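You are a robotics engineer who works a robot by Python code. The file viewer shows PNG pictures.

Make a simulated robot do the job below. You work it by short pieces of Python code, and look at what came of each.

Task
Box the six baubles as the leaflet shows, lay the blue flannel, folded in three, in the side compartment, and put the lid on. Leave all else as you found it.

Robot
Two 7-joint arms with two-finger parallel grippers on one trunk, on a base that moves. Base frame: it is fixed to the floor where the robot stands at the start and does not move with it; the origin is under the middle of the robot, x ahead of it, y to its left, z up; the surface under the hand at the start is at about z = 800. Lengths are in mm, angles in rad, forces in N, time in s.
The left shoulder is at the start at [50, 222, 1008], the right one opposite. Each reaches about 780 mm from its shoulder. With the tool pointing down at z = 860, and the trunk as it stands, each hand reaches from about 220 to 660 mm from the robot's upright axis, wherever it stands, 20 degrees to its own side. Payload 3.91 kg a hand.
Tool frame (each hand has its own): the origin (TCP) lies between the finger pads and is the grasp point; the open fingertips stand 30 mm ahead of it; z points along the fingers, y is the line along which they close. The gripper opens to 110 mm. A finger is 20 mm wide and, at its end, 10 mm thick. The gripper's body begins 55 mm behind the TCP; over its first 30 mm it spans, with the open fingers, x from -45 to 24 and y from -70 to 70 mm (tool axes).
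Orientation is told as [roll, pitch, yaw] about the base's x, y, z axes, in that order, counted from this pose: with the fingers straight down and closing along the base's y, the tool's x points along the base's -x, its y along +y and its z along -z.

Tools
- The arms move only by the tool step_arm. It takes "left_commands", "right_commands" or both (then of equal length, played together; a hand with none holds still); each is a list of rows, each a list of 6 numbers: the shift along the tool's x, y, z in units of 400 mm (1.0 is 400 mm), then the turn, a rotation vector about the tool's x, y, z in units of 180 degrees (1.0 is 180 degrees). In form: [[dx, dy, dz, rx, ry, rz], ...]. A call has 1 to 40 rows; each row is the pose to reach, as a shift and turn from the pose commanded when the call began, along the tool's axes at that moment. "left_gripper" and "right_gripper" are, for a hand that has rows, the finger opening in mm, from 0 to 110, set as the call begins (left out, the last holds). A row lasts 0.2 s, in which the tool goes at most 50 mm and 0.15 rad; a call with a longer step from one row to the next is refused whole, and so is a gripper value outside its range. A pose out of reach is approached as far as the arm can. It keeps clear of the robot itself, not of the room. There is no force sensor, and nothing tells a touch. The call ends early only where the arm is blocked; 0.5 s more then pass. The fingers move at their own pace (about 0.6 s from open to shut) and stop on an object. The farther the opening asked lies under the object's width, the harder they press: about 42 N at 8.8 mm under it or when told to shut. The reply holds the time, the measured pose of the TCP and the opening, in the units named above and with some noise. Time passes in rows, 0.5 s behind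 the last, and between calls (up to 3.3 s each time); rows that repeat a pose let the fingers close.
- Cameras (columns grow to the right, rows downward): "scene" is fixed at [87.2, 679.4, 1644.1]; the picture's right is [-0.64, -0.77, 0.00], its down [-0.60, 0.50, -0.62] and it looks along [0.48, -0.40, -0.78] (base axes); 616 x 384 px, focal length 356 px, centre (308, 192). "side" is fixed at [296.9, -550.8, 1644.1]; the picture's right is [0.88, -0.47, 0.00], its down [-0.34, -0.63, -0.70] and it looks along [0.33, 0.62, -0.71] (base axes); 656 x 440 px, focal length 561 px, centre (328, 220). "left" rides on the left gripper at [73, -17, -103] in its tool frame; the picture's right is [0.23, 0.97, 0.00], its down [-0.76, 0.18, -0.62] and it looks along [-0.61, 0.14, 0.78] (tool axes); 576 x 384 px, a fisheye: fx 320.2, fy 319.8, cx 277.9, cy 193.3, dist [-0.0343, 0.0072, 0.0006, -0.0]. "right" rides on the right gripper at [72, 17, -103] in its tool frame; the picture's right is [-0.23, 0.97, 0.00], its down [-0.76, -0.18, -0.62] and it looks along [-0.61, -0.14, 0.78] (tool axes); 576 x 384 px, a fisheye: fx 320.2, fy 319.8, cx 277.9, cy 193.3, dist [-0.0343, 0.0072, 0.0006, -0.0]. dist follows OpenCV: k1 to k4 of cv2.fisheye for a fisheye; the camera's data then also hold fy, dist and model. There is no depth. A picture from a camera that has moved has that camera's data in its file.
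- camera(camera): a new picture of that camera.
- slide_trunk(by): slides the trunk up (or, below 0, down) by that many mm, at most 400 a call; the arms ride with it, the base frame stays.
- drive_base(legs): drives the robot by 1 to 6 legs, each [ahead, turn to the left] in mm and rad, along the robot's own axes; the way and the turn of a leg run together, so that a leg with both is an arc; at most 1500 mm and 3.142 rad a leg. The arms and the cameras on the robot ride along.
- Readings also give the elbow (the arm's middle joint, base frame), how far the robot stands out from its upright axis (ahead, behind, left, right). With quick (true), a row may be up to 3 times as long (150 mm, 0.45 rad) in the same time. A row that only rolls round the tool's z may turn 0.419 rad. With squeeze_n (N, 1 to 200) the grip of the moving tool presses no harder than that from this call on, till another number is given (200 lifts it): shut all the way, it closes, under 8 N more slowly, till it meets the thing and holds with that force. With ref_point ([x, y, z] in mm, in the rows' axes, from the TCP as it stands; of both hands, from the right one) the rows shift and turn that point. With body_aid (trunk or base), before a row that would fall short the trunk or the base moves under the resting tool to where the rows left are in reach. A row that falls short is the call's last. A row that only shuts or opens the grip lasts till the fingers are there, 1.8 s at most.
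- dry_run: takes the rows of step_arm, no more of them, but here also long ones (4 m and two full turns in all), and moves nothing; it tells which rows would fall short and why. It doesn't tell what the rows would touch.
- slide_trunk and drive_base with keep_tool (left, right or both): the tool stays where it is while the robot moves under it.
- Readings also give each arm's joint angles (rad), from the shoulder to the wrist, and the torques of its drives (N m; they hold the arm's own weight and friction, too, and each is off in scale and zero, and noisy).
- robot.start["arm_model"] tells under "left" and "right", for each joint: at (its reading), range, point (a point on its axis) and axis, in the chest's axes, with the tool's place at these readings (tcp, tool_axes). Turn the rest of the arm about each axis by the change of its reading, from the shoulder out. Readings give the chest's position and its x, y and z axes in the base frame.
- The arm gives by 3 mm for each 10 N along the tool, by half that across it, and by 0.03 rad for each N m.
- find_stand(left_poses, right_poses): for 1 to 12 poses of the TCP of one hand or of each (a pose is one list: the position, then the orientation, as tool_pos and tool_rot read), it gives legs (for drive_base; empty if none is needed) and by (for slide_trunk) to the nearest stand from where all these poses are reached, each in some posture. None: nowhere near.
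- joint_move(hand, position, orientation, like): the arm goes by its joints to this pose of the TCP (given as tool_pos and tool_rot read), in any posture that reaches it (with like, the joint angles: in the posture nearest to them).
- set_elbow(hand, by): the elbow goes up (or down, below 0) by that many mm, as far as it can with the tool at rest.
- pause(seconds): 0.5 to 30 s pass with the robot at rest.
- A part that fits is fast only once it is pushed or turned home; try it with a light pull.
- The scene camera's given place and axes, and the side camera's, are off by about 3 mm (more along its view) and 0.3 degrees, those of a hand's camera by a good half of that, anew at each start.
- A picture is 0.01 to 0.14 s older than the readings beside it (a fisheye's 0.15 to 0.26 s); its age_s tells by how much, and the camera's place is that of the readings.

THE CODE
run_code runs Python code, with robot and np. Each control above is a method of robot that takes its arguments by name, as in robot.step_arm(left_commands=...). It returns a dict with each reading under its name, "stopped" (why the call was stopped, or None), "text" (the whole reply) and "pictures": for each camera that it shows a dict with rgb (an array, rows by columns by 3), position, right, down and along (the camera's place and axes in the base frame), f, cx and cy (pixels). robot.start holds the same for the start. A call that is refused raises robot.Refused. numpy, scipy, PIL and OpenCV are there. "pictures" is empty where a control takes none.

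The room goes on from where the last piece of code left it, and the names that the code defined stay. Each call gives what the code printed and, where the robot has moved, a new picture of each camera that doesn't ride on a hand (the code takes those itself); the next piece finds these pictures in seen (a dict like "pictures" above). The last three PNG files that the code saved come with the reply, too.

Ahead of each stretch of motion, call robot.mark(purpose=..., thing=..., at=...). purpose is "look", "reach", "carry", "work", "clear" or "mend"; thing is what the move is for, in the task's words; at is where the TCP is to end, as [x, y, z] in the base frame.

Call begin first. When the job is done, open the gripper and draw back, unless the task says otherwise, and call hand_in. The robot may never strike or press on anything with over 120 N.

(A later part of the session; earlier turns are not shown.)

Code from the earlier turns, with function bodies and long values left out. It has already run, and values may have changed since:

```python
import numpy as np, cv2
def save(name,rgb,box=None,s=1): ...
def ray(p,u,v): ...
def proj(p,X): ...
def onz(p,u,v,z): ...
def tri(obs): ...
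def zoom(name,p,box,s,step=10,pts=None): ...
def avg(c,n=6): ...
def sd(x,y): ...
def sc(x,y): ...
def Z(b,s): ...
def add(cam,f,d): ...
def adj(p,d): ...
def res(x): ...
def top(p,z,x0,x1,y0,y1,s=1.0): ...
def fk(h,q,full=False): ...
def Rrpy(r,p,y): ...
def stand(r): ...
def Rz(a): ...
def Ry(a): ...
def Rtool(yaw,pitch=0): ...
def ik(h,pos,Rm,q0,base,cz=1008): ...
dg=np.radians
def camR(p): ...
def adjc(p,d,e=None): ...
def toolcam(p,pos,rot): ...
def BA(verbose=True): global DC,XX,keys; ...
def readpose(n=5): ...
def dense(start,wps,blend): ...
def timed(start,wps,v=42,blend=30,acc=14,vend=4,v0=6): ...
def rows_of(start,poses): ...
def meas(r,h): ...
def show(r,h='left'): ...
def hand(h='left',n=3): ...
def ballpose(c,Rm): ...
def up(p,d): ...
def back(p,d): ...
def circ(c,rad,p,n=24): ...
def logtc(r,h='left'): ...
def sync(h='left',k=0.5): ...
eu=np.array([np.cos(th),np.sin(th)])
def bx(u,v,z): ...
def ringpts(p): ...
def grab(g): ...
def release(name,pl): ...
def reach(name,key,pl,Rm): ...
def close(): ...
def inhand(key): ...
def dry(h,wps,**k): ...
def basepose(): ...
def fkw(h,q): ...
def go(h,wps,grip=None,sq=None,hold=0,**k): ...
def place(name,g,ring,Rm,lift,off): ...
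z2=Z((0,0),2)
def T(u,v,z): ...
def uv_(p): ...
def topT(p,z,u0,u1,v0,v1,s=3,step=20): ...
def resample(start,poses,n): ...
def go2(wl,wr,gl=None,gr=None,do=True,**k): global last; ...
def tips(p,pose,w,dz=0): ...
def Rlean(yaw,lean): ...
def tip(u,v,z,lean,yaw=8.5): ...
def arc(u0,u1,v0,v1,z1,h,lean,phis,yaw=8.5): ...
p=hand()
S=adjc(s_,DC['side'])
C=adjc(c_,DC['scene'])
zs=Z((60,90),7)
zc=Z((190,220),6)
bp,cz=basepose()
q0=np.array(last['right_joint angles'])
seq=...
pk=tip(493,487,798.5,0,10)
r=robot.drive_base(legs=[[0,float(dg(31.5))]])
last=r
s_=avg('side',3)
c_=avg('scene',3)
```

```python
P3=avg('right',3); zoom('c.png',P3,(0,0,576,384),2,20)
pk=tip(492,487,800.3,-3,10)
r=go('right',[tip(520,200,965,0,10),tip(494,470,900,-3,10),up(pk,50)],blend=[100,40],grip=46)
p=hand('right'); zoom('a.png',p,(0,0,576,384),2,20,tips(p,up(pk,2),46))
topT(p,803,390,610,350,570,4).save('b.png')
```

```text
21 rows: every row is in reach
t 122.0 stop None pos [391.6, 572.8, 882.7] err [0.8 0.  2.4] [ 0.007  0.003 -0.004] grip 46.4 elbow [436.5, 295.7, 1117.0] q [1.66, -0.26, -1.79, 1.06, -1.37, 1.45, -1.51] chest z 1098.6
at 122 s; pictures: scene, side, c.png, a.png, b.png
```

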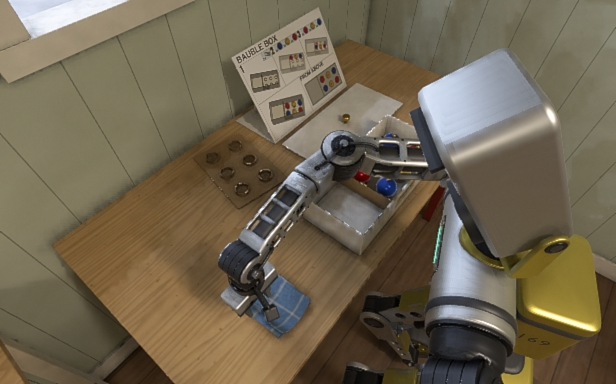

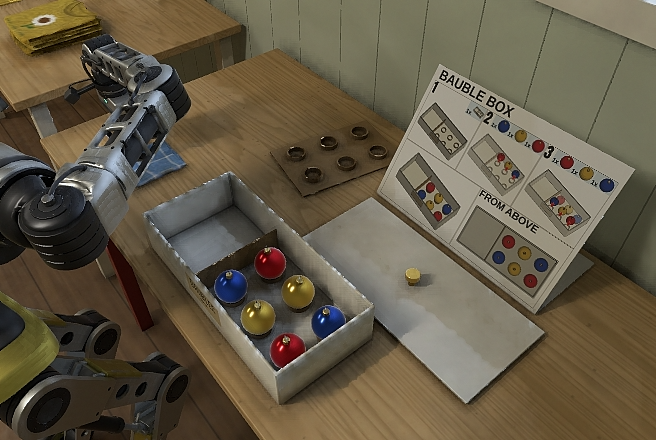

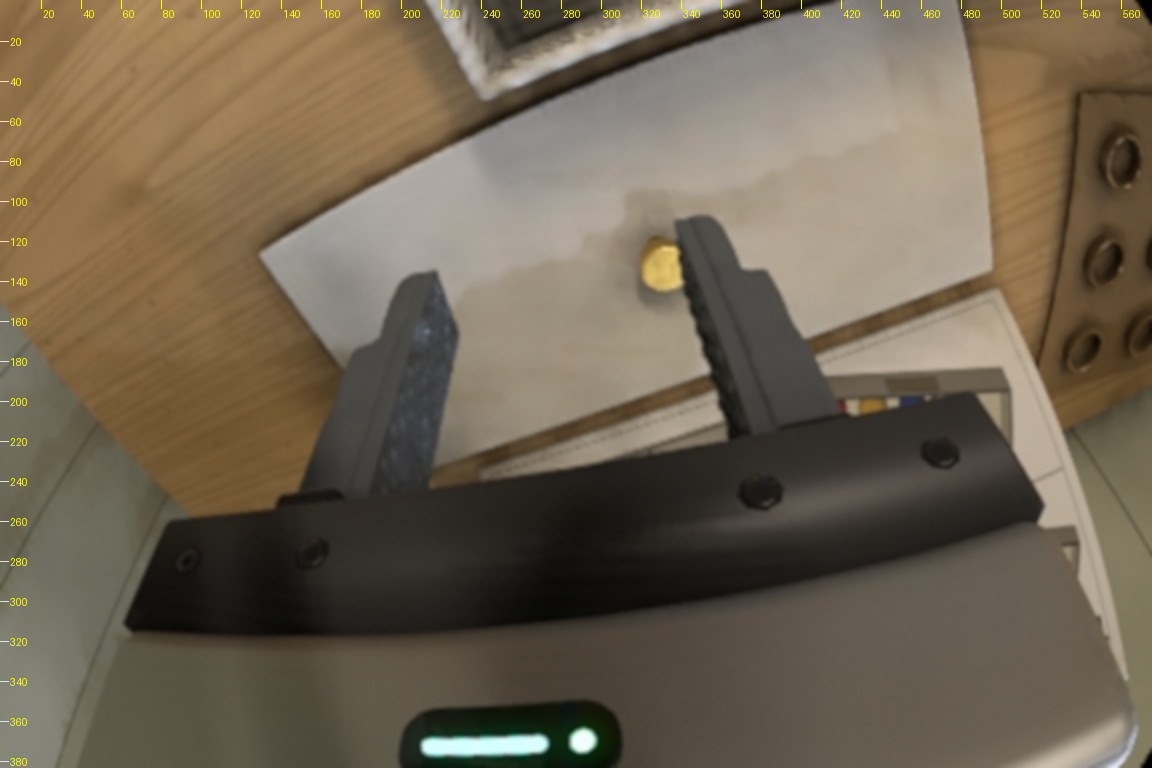

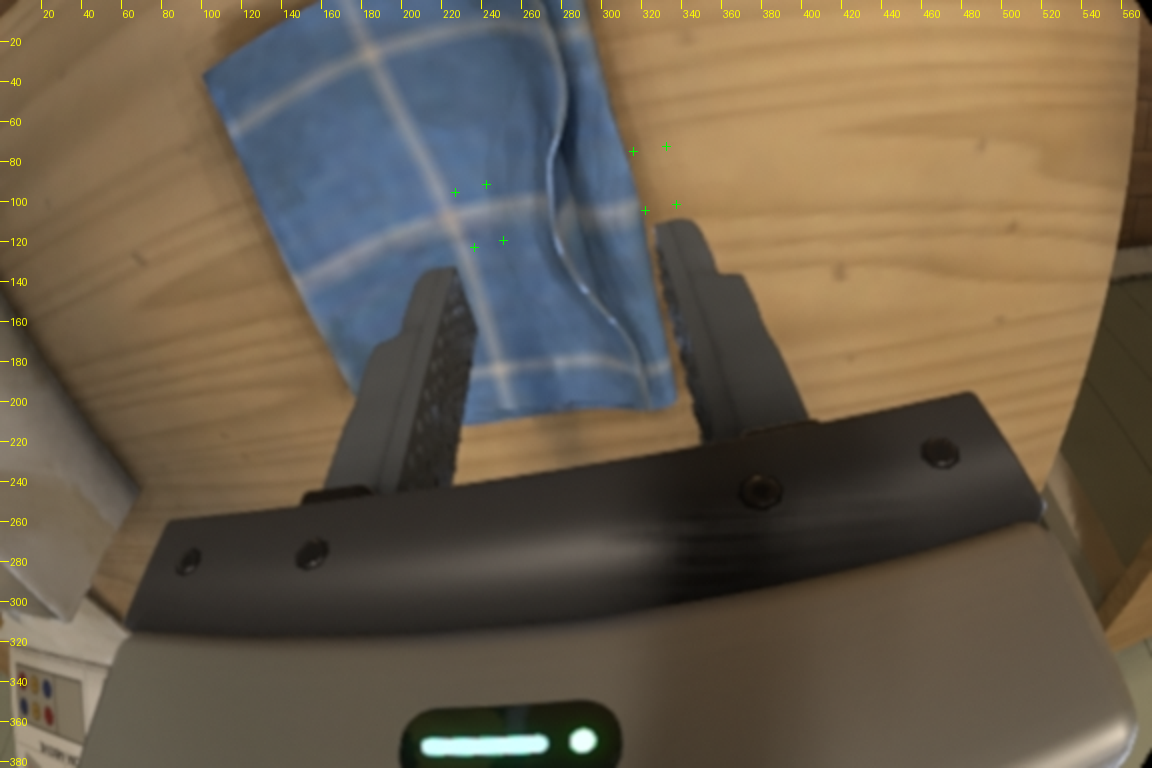

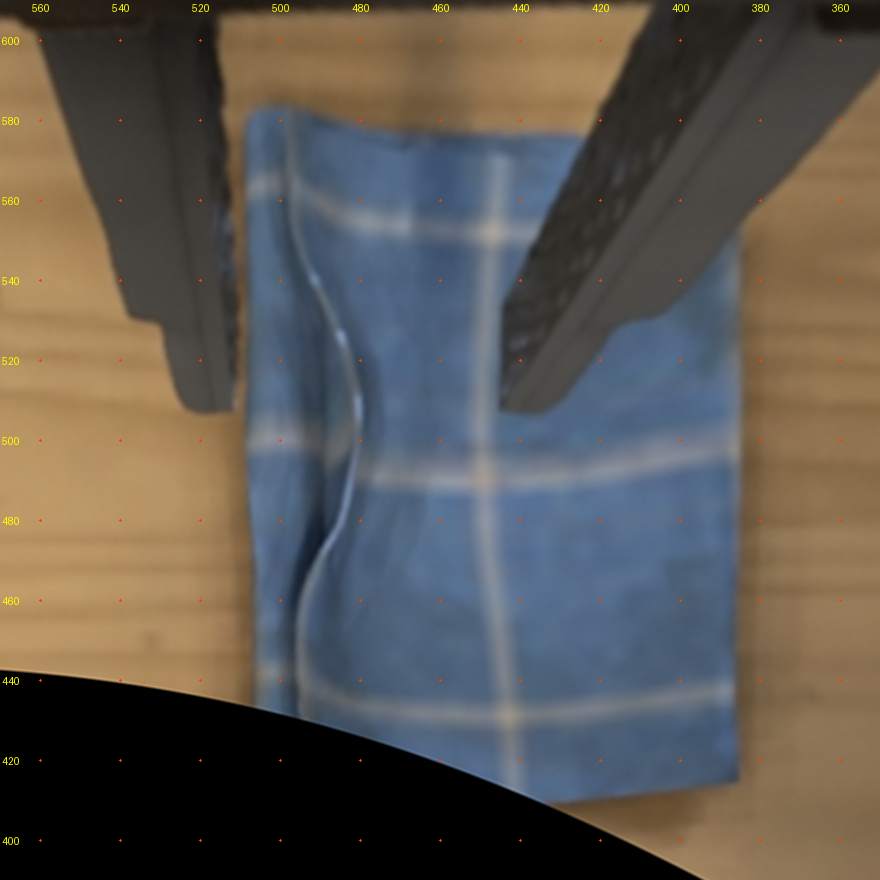

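```python
sync('right',0.7)
pk=tip(495,488.5,800,-3,10.5)
r=go('right',[pk],v=18,vend=2)
p=hand('right'); zoom('b.png',p,(100,0,450,260),3,20)
robot.mark(purpose="carry",thing="blue flannel",at=tip(492,140,812,0)[0].round().tolist())
r=go('right',[],grip=0,sq=30,hold=5)
p=hand('right'); zoom('a.png',p,(0,0,576,384),2,20)
c_=avg('scene',3); zoom('c.png',c_,(190,220,350,384),6)
```

```text
5 rows: every row is in reach
t 123.3 stop None pos [391.6, 574.0, 832.2] err [-1.8 -0.8  2.2] [ 0.002 -0.002  0.006] grip 46.0 elbow [427.3, 306.8, 1088.1] q [1.56, -0.29, -1.86, 0.99, -1.43, 1.38, -1.55] chest z 1098.7
t 125.9 stop None pos [391.3, 575.9, 832.4] err [-2.1  1.1  2.4] [-0.007 -0.001  0.005] grip 3.4 elbow [424.7, 309.6, 1089.3] q [1.55, -0.3, -1.86, 0.97, -1.42, 1.39, -1.56] chest z 1098.6
at 126 s; pictures: scene, side, b.png, a.png, c.png
```

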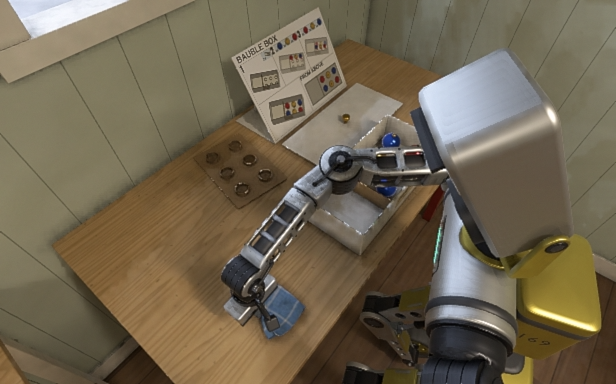

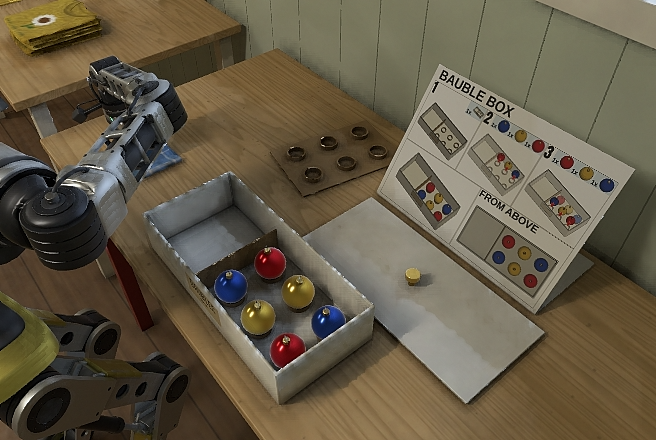

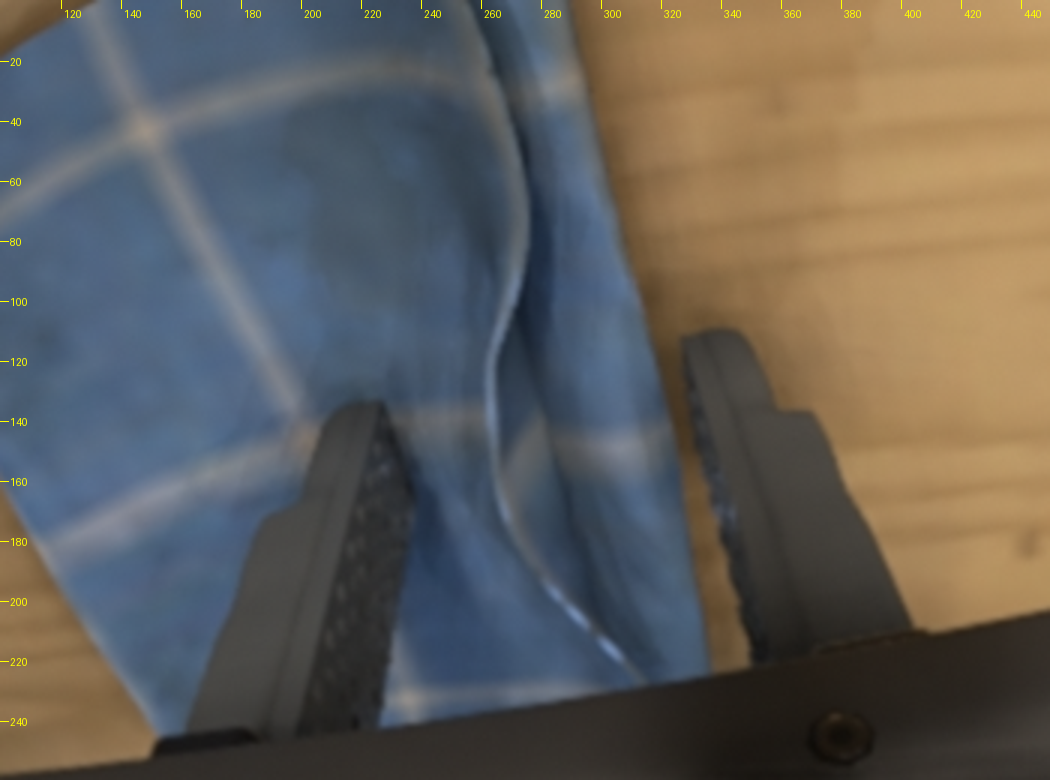

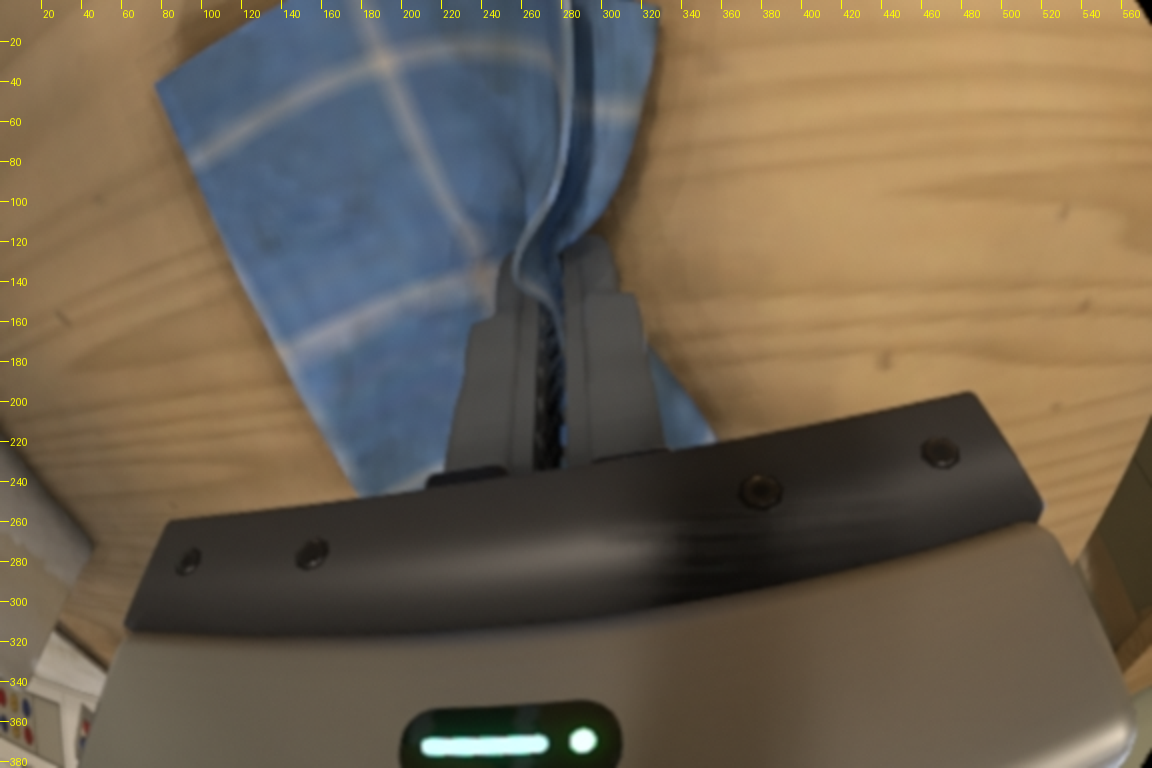

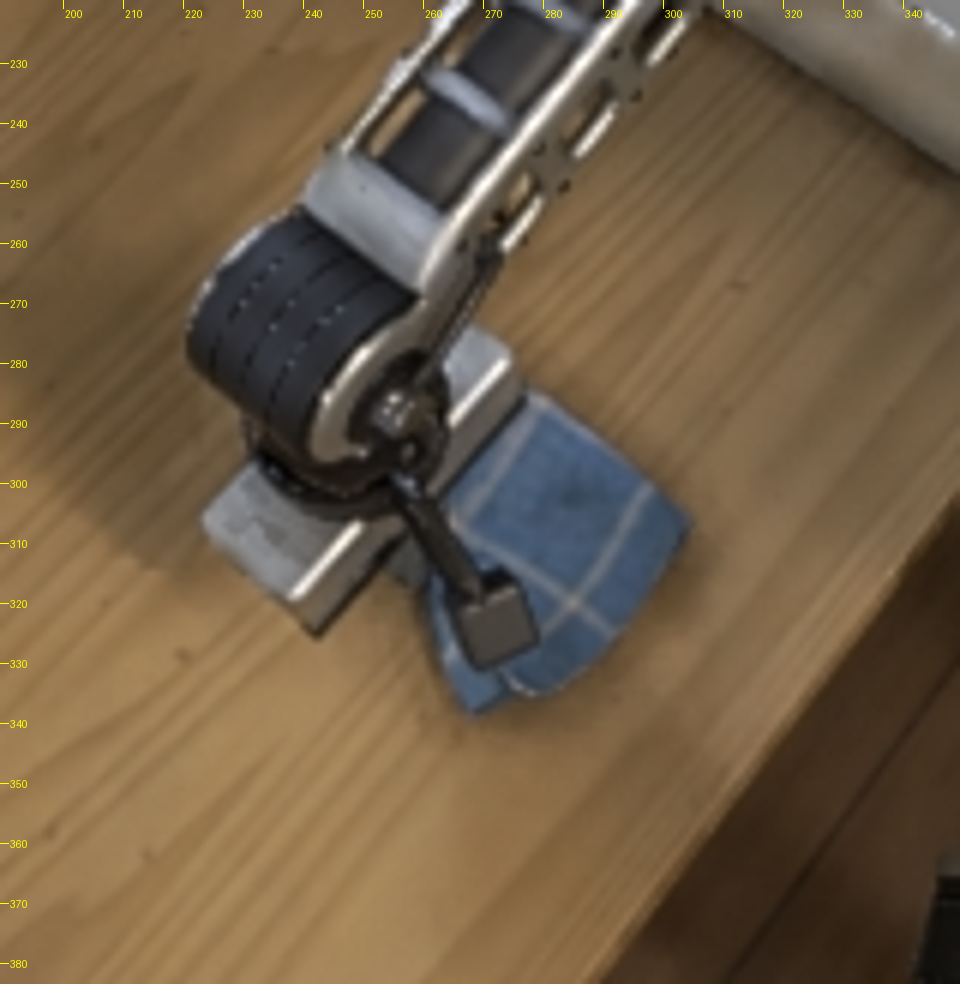

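```python
l1=[tip(495,475,850,-2,10.5),tip(494,420,935,0,10.9),tip(493,350,995,0,10.9)]
l2=[tip(492,105,995,0,10.9),tip(492,85,890,0,10.9),tip(492,105,850,0,10.9),tip(492,138,812,0,10.9)]
assert dry('right',l1+l2,blend=30,v=30)
r=go('right',l1,blend=35,v=30)
p=hand('right'); zoom('a.png',p,(0,0,576,384),2,20)
c_=avg('scene',3); zoom('c.png',c_,(200,160,360,350),6)
s_=avg('side',3); zoom('b.png',s_,(60,40,260,230),6)
```

```text
25 rows: every row is in reach
11 rows: every row is in reach
t 128.5 stop None pos [417.9, 436.3, 1026.6] err [-0.  -0.6  1.6] [-0.006  0.003 -0.002] grip 3.3 elbow [502.2, 162.9, 1203.3] q [1.94, 0.26, -1.61, 1.69, -1.21, 1.59, -1.4] chest z 1098.2
at 129 s; pictures: scene, side, a.png, c.png, b.png
```

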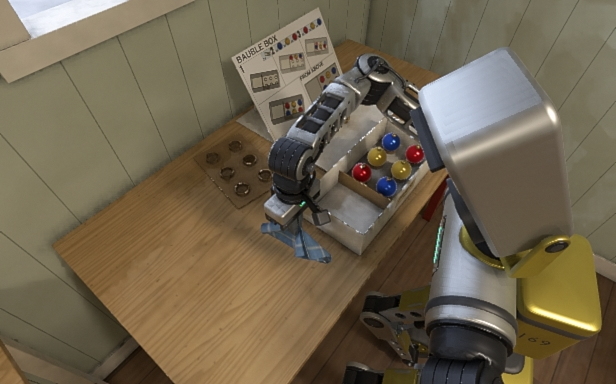

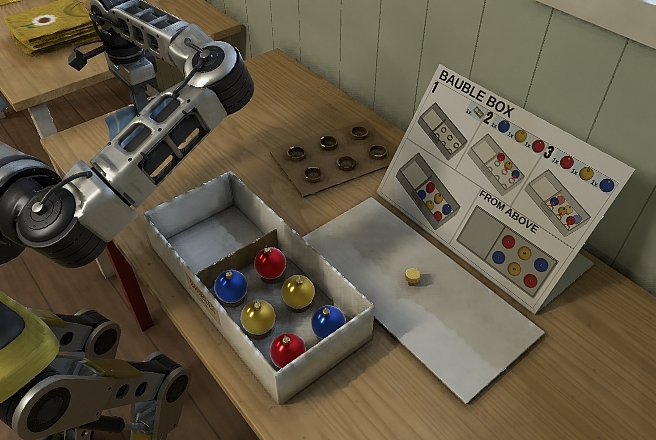

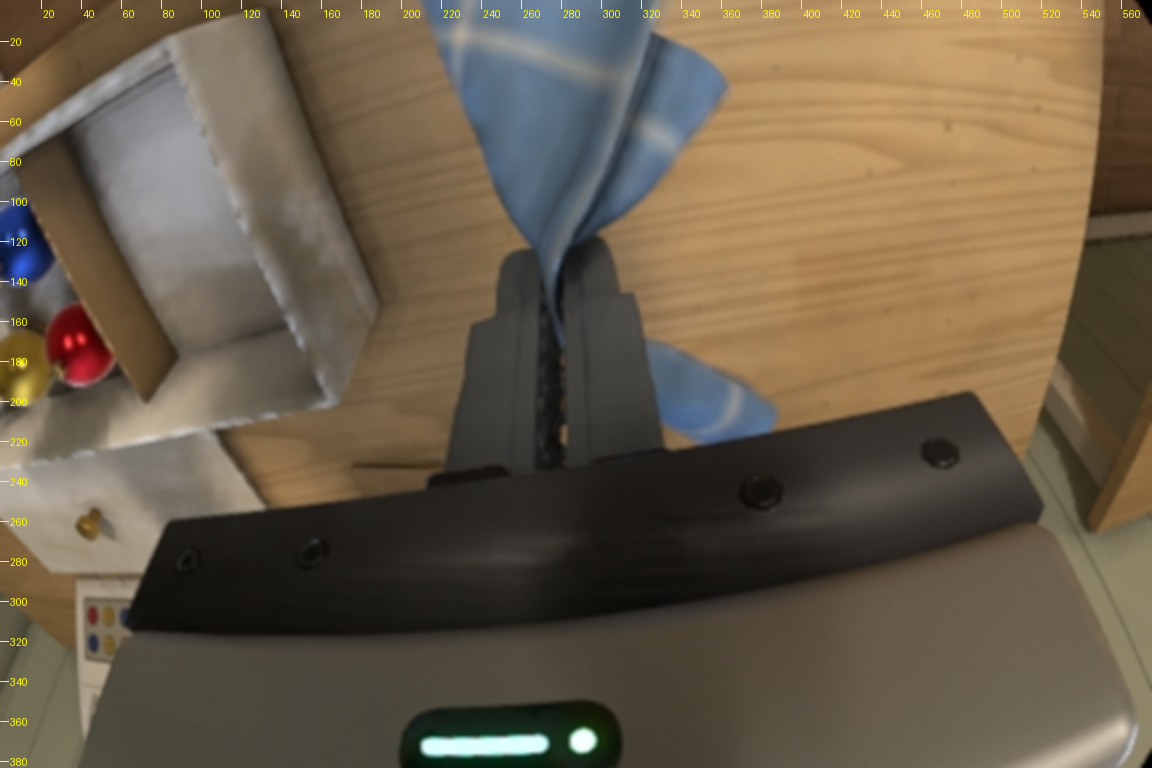

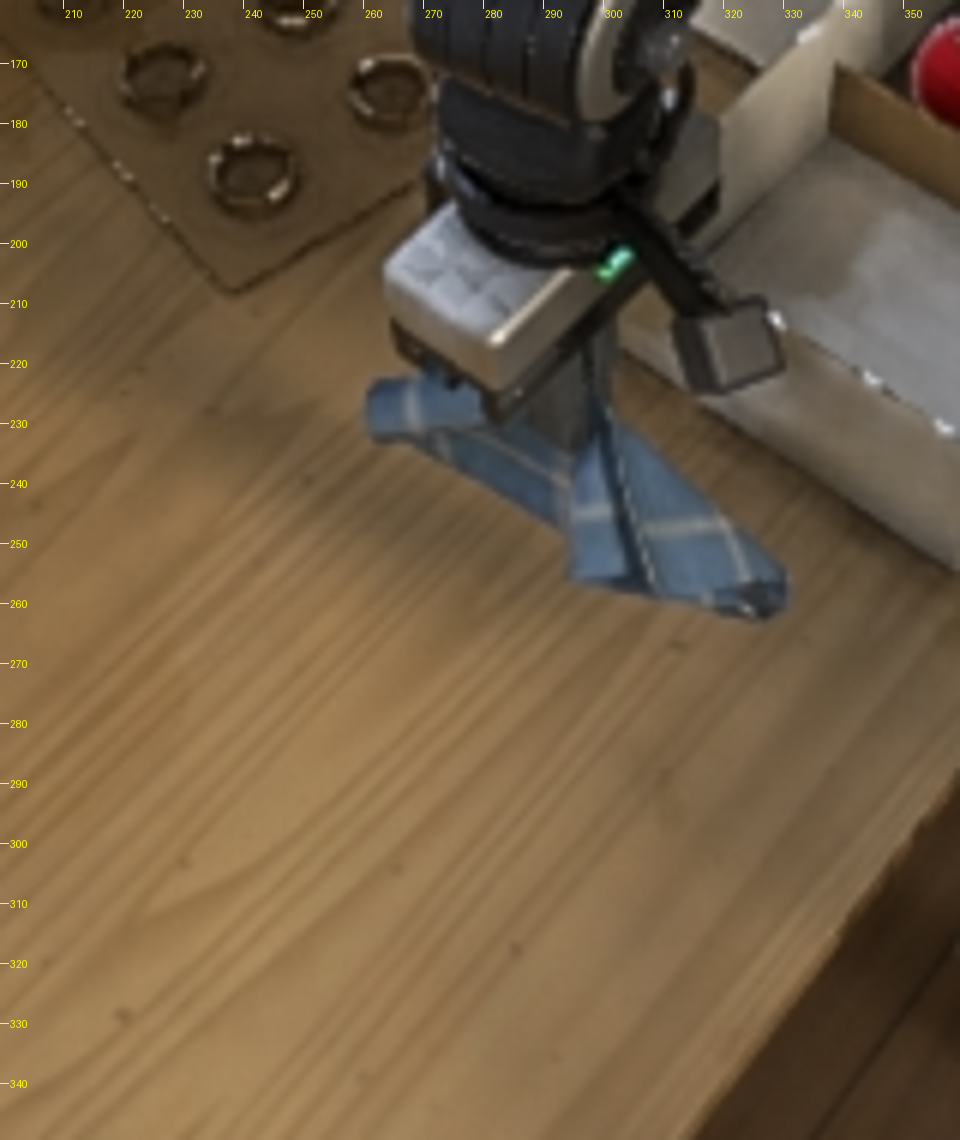

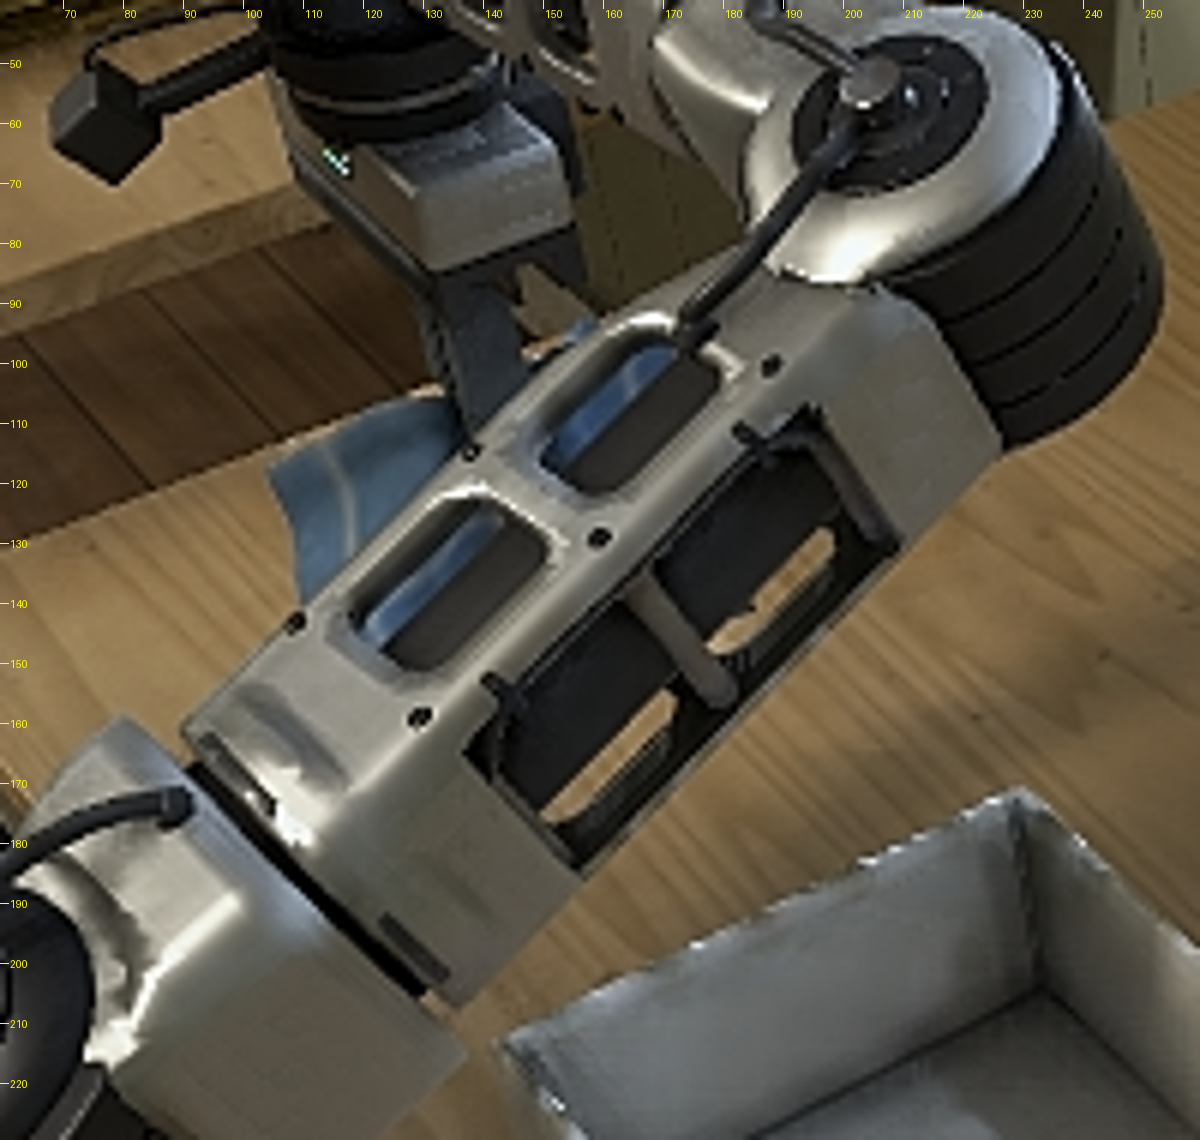

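```python
C=adjc(c_,DC['scene'])
def onu(p,uv,u):
    o,d=ray(p,*uv); n=np.array([*eu,0]); return uv_(o+d*(u-o@n)/(d@n)).round()
for uv in [(330.5,257),(326,262),(308,258),(294.5,256)]: print(uv,onu(C,uv,412),onu(C,uv,425))
for uv in [(260.5,232),(261,224)]: print(uv,onu(C,uv,572),onu(C,uv,560))
sync('right',0.5)
l2=[tip(491,95,995,0,10.9),tip(491,80,905,0,10.9)]
r=go('right',l2,blend=40,v=32,acc=10)
p=hand('right'); zoom('a.png',p,(0,0,576,384),2,20)
c_=avg('scene',3); zoom('c.png',c_,(280,120,420,260),7)
s_=avg('side',3); zoom('b.png',s_,(130,130,330,330),5)
```

```text
(330.5, 257) [412. 326. 934.] [425. 304. 888.]
(326, 262) [412. 342. 936.] [425. 322. 889.]
(308, 258) [ 412.  405. 1047.] [ 425.  389. 1008.]
(294.5, 256) [ 412.  441. 1107.] [ 425.  428. 1072.]
(260.5, 232) [572. 381. 945.] [560. 390. 969.]
(261, 224) [572. 375. 972.] [560. 384. 995.]
14 rows: every row is in reach
t 132.1 stop None pos [467.5, 171.6, 934.7] err [ 0.5  0.2 -0.3] [-0.002  0.003 -0.001] grip 3.3 elbow [462.0, -118.5, 1119.7] q [1.82, 1.29, -1.72, 2.39, -1.46, 1.58, -1.72] chest z 1097.4
at 133 s; pictures: scene, side, a.png, c.png, b.png
```

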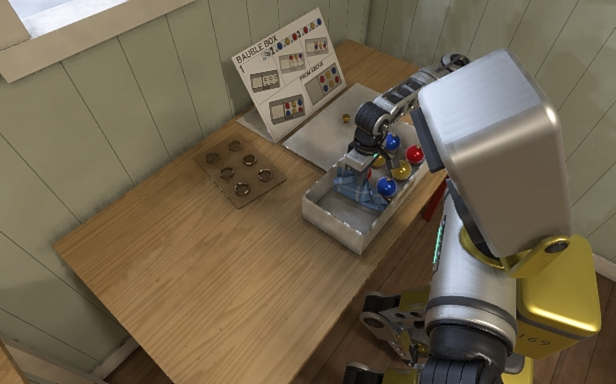

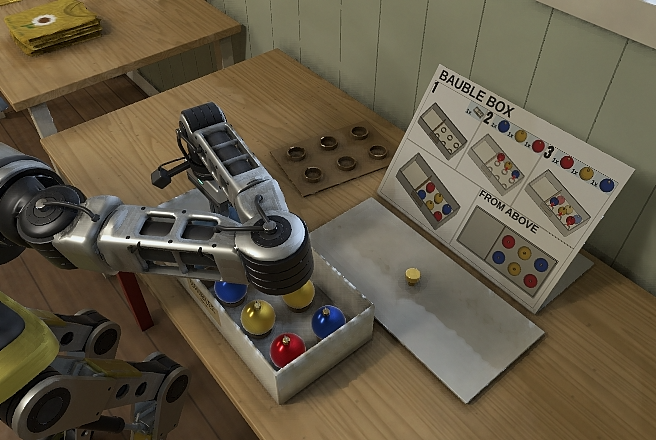

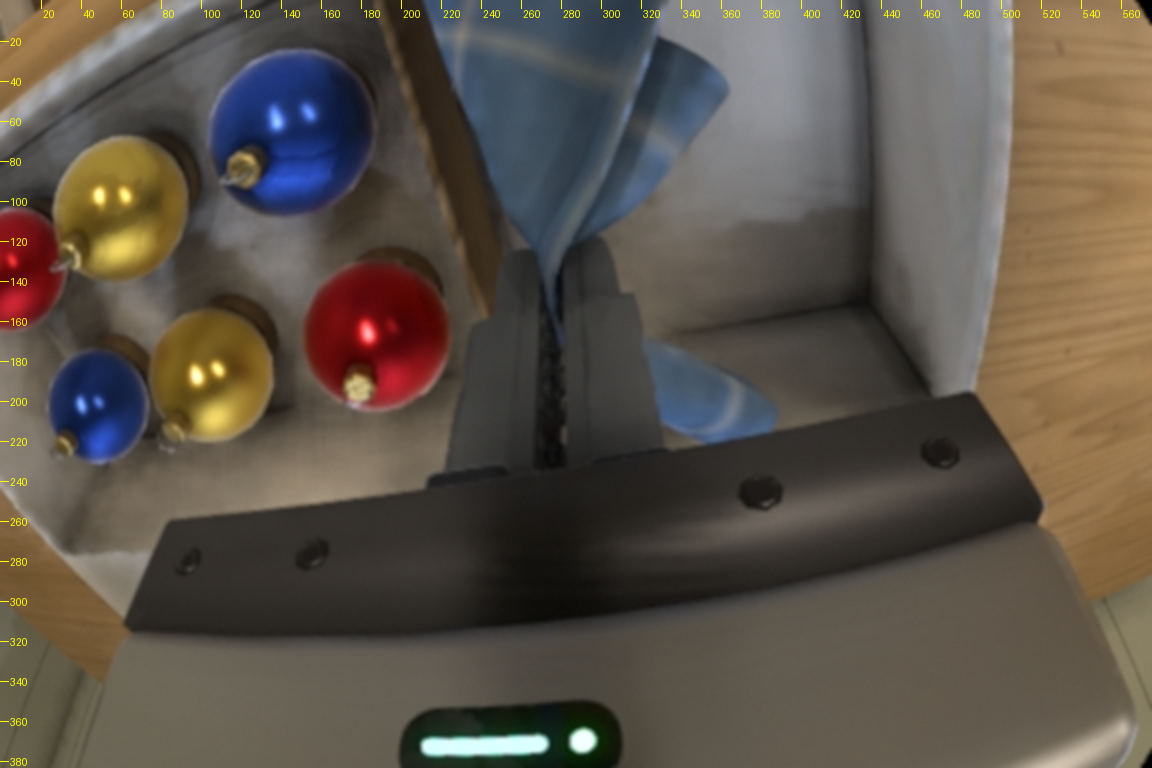

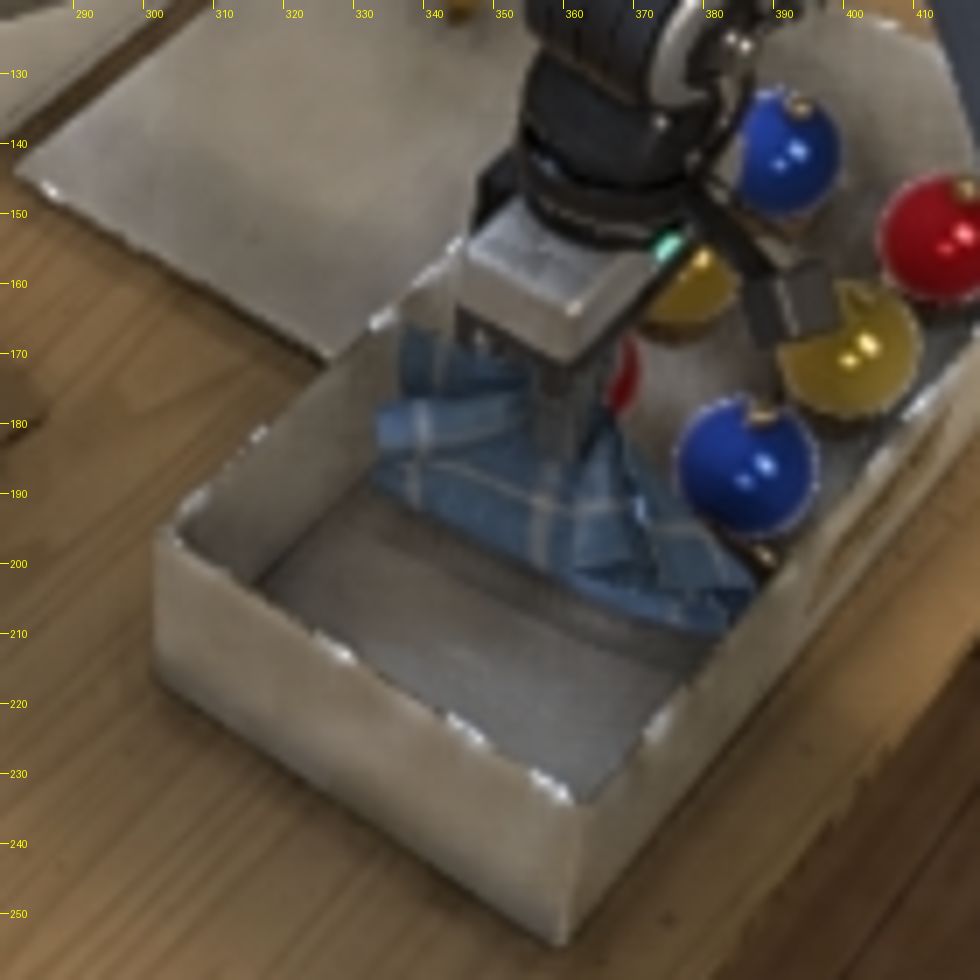

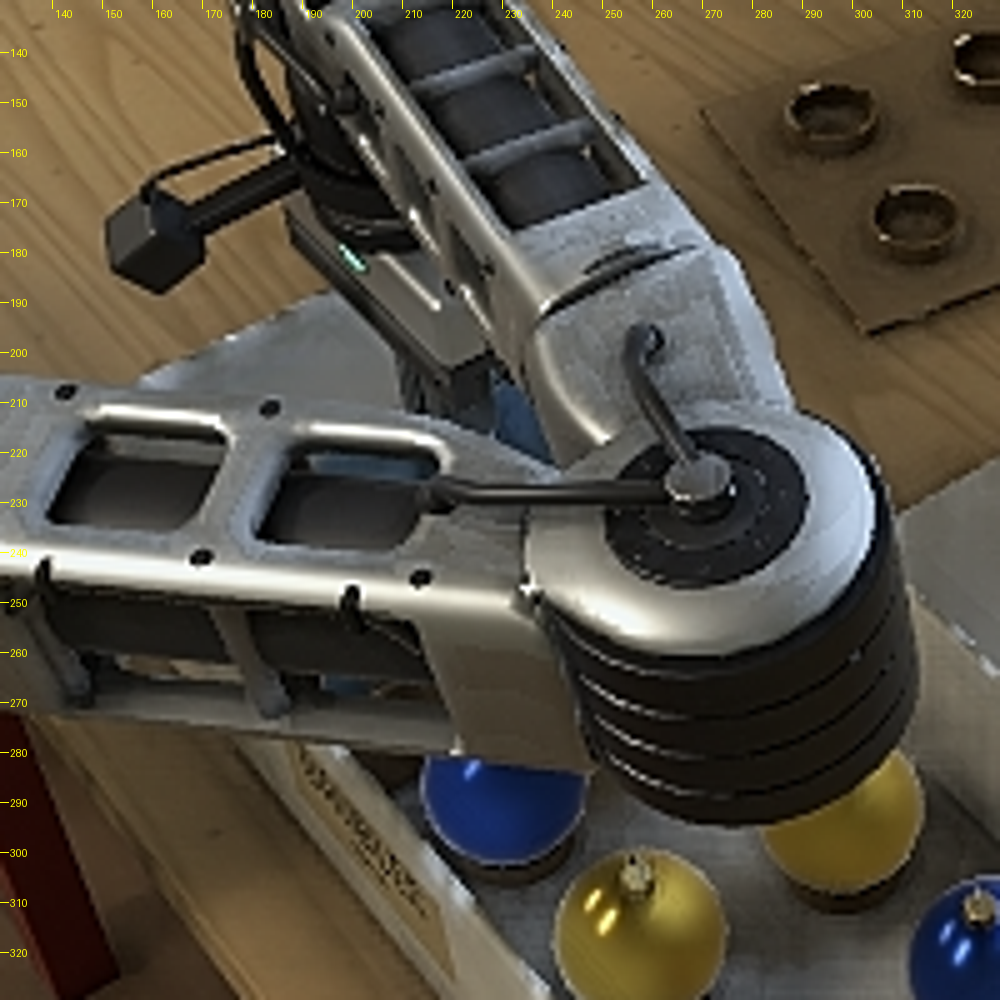

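```python
C=adjc(c_,DC['scene']); zc=Z((280,120),7)
for uv in [(372,480),(540,567),(720,636),(755,595)]:
    print(uv,[uv_(onz(C,*zc(*uv),z)).round().tolist() for z in (815,825,835,845)])
for uv in [(400,335),(402,392),(378,410),(378,445),(575,590)]:
    print(uv,[uv_(onz(C,*zc(*uv),z)).round().tolist() for z in (860,880,900,920)])
```

```text
(372, 480) [[578.0, 83.0, 815.0], [573.0, 90.0, 825.0], [569.0, 97.0, 835.0], [564.0, 104.0, 845.0]]
(540, 567) [[496.0, 77.0, 815.0], [492.0, 84.0, 825.0], [489.0, 90.0, 835.0], [485.0, 97.0, 845.0]]
(720, 636) [[419.0, 60.0, 815.0], [416.0, 67.0, 825.0], [414.0, 74.0, 835.0], [411.0, 81.0, 845.0]]
(755, 595) [[419.0, 33.0, 815.0], [416.0, 40.0, 825.0], [414.0, 48.0, 835.0], [411.0, 55.0, 845.0]]
(400, 335) [[596.0, 43.0, 860.0], [586.0, 58.0, 880.0], [576.0, 74.0, 900.0], [566.0, 89.0, 920.0]]
(402, 392) [[576.0, 68.0, 860.0], [567.0, 83.0, 880.0], [558.0, 98.0, 900.0], [548.0, 113.0, 920.0]]
(378, 410) [[578.0, 82.0, 860.0], [569.0, 97.0, 880.0], [559.0, 111.0, 900.0], [550.0, 126.0, 920.0]]
(378, 445) [[567.0, 98.0, 860.0], [558.0, 112.0, 880.0], [549.0, 126.0, 900.0], [540.0, 140.0, 920.0]]
(575, 590) [[463.0, 108.0, 860.0], [457.0, 122.0, 880.0], [451.0, 136.0, 900.0], [444.0, 150.0, 920.0]]
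at 133 s; pictures: none, as the robot has not moved
```

```python
l3=[tip(491,73,882,0,10.9),tip(491,104,858,0,10.9),tip(491,132,832,0,10.9),tip(491,149,811.5,0,10.9)]
r=go('right',l3,blend=12,v=16,acc=8,vend=3)
p=hand('right'); zoom('a.png',p,(0,0,576,384),2,20)
c_=avg('scene',3); zoom('c.png',c_,(280,120,420,260),7)
topT(p,806,380,600,30,230,4).save('b.png')
```

```text
10 rows: every row is in reach
t 135.2 stop None pos [455.7, 239.6, 841.8] err [1.7 0.4 0.3] [ 0.004 -0.004 -0.001] grip 3.3 elbow [508.9, -35.3, 1097.6] q [1.6, 0.97, -1.87, 2.29, -1.74, 1.35, -1.48] chest z 1097.1
at 135 s; pictures: scene, side, a.png, c.png, b.png
```

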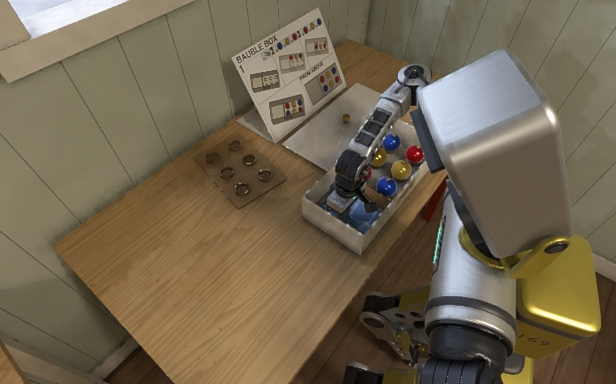

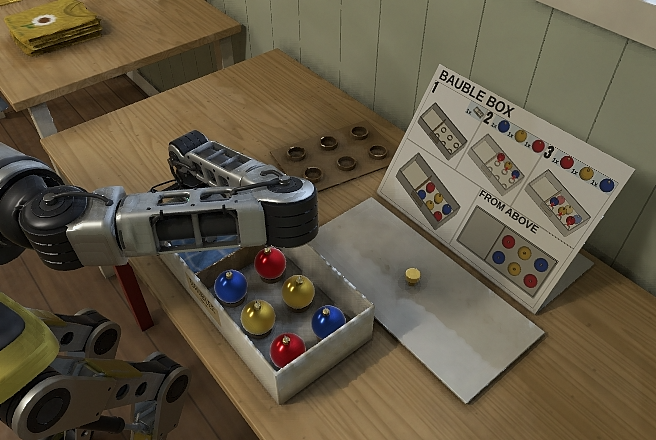

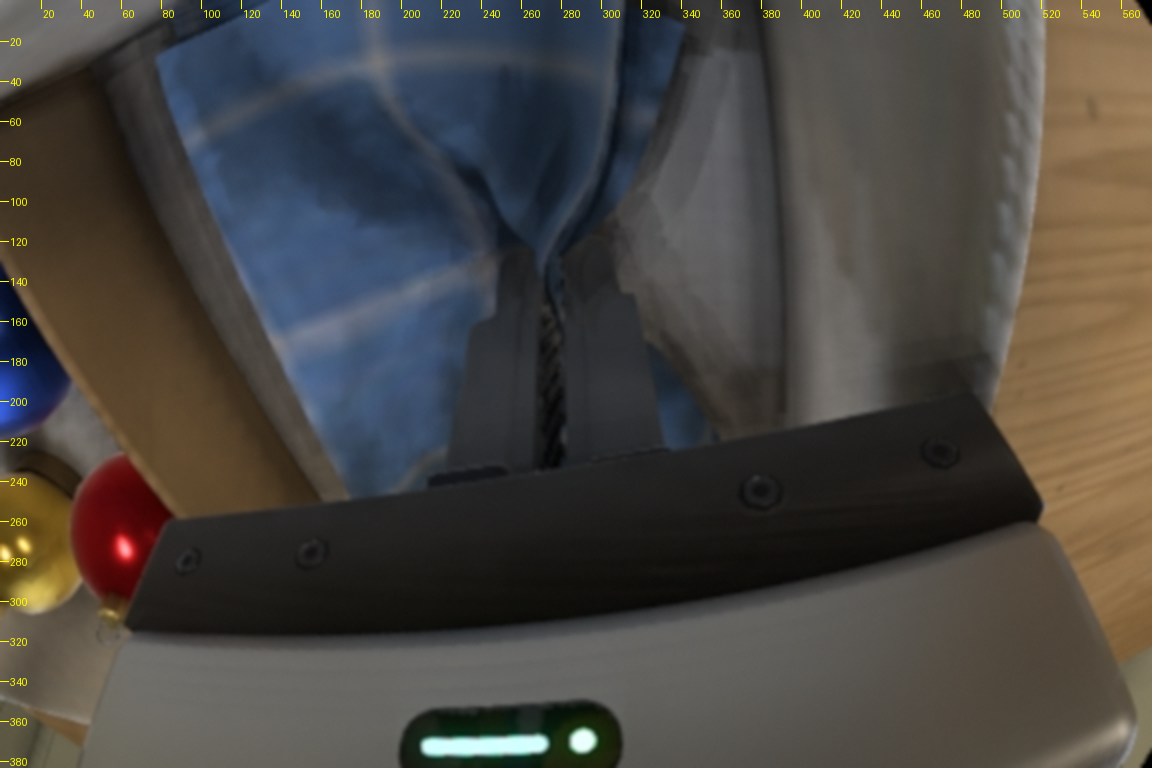

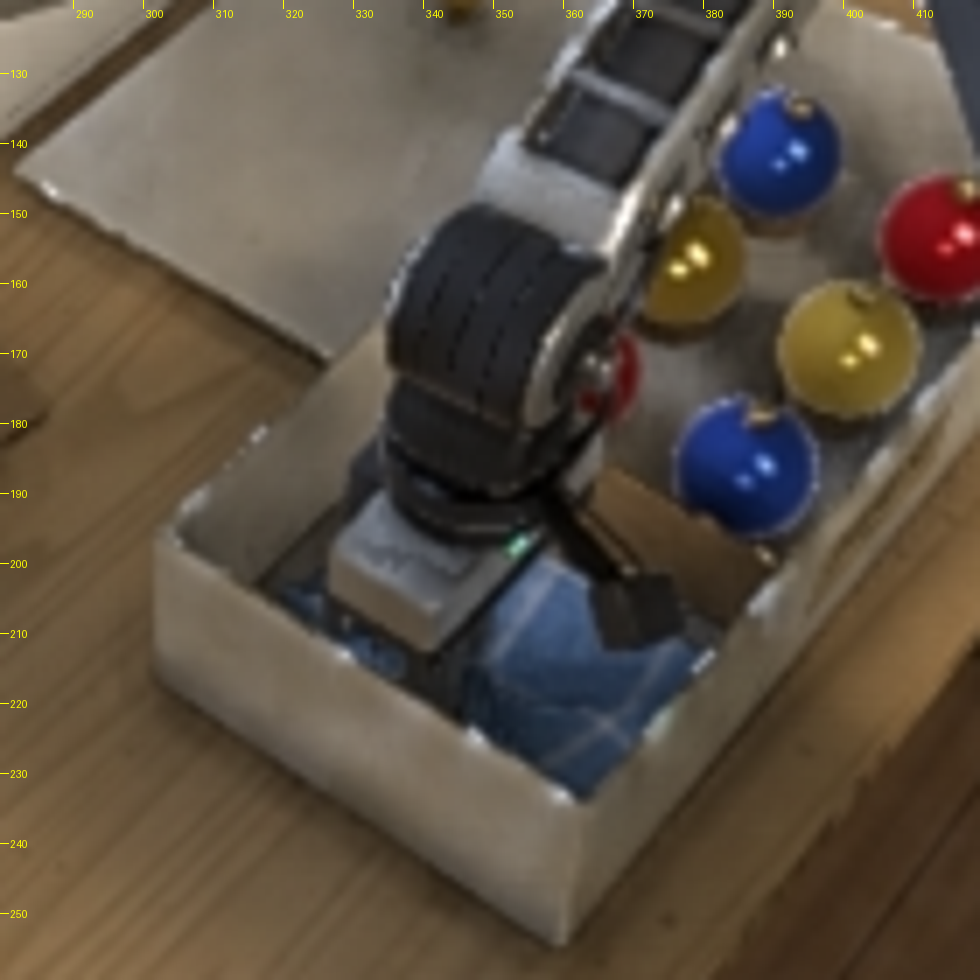

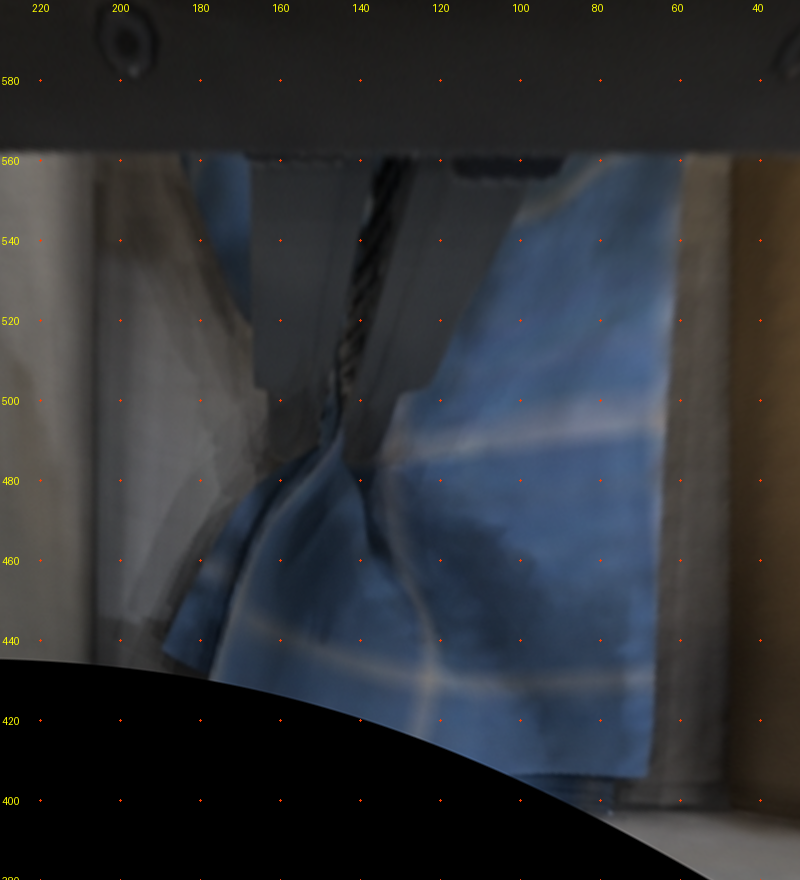

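```python
robot.mark(purpose="clear",thing="blue flannel",at=tip(491,172,860,0,10.9)[0].round().tolist())
r=go('right',[tip(491,152,816,0,10.9),tip(491,173,828,0,10.9),tip(491,173,860,0,10.9)],blend=6,v=10,acc=5,v0=3,grip=18)
p=hand('right'); zoom('a.png',p,(0,0,576,384),2,20)
c_=avg('scene',3); zoom('c.png',c_,(280,120,420,260),7)
topT(p,806,380,600,30,230,4).save('b.png')
```

```text
8 rows: every row is in reach
t 137.2 stop None pos [451.1, 262.1, 890.2] err [ 1.7 -0.6  0.2] [ 0.004 -0.004  0.001] grip 18.0 elbow [516.3, -15.9, 1117.6] q [1.69, 0.9, -1.77, 2.28, -1.59, 1.44, -1.45] chest z 1097.0
at 137 s; pictures: scene, side, a.png, c.png, b.png
```

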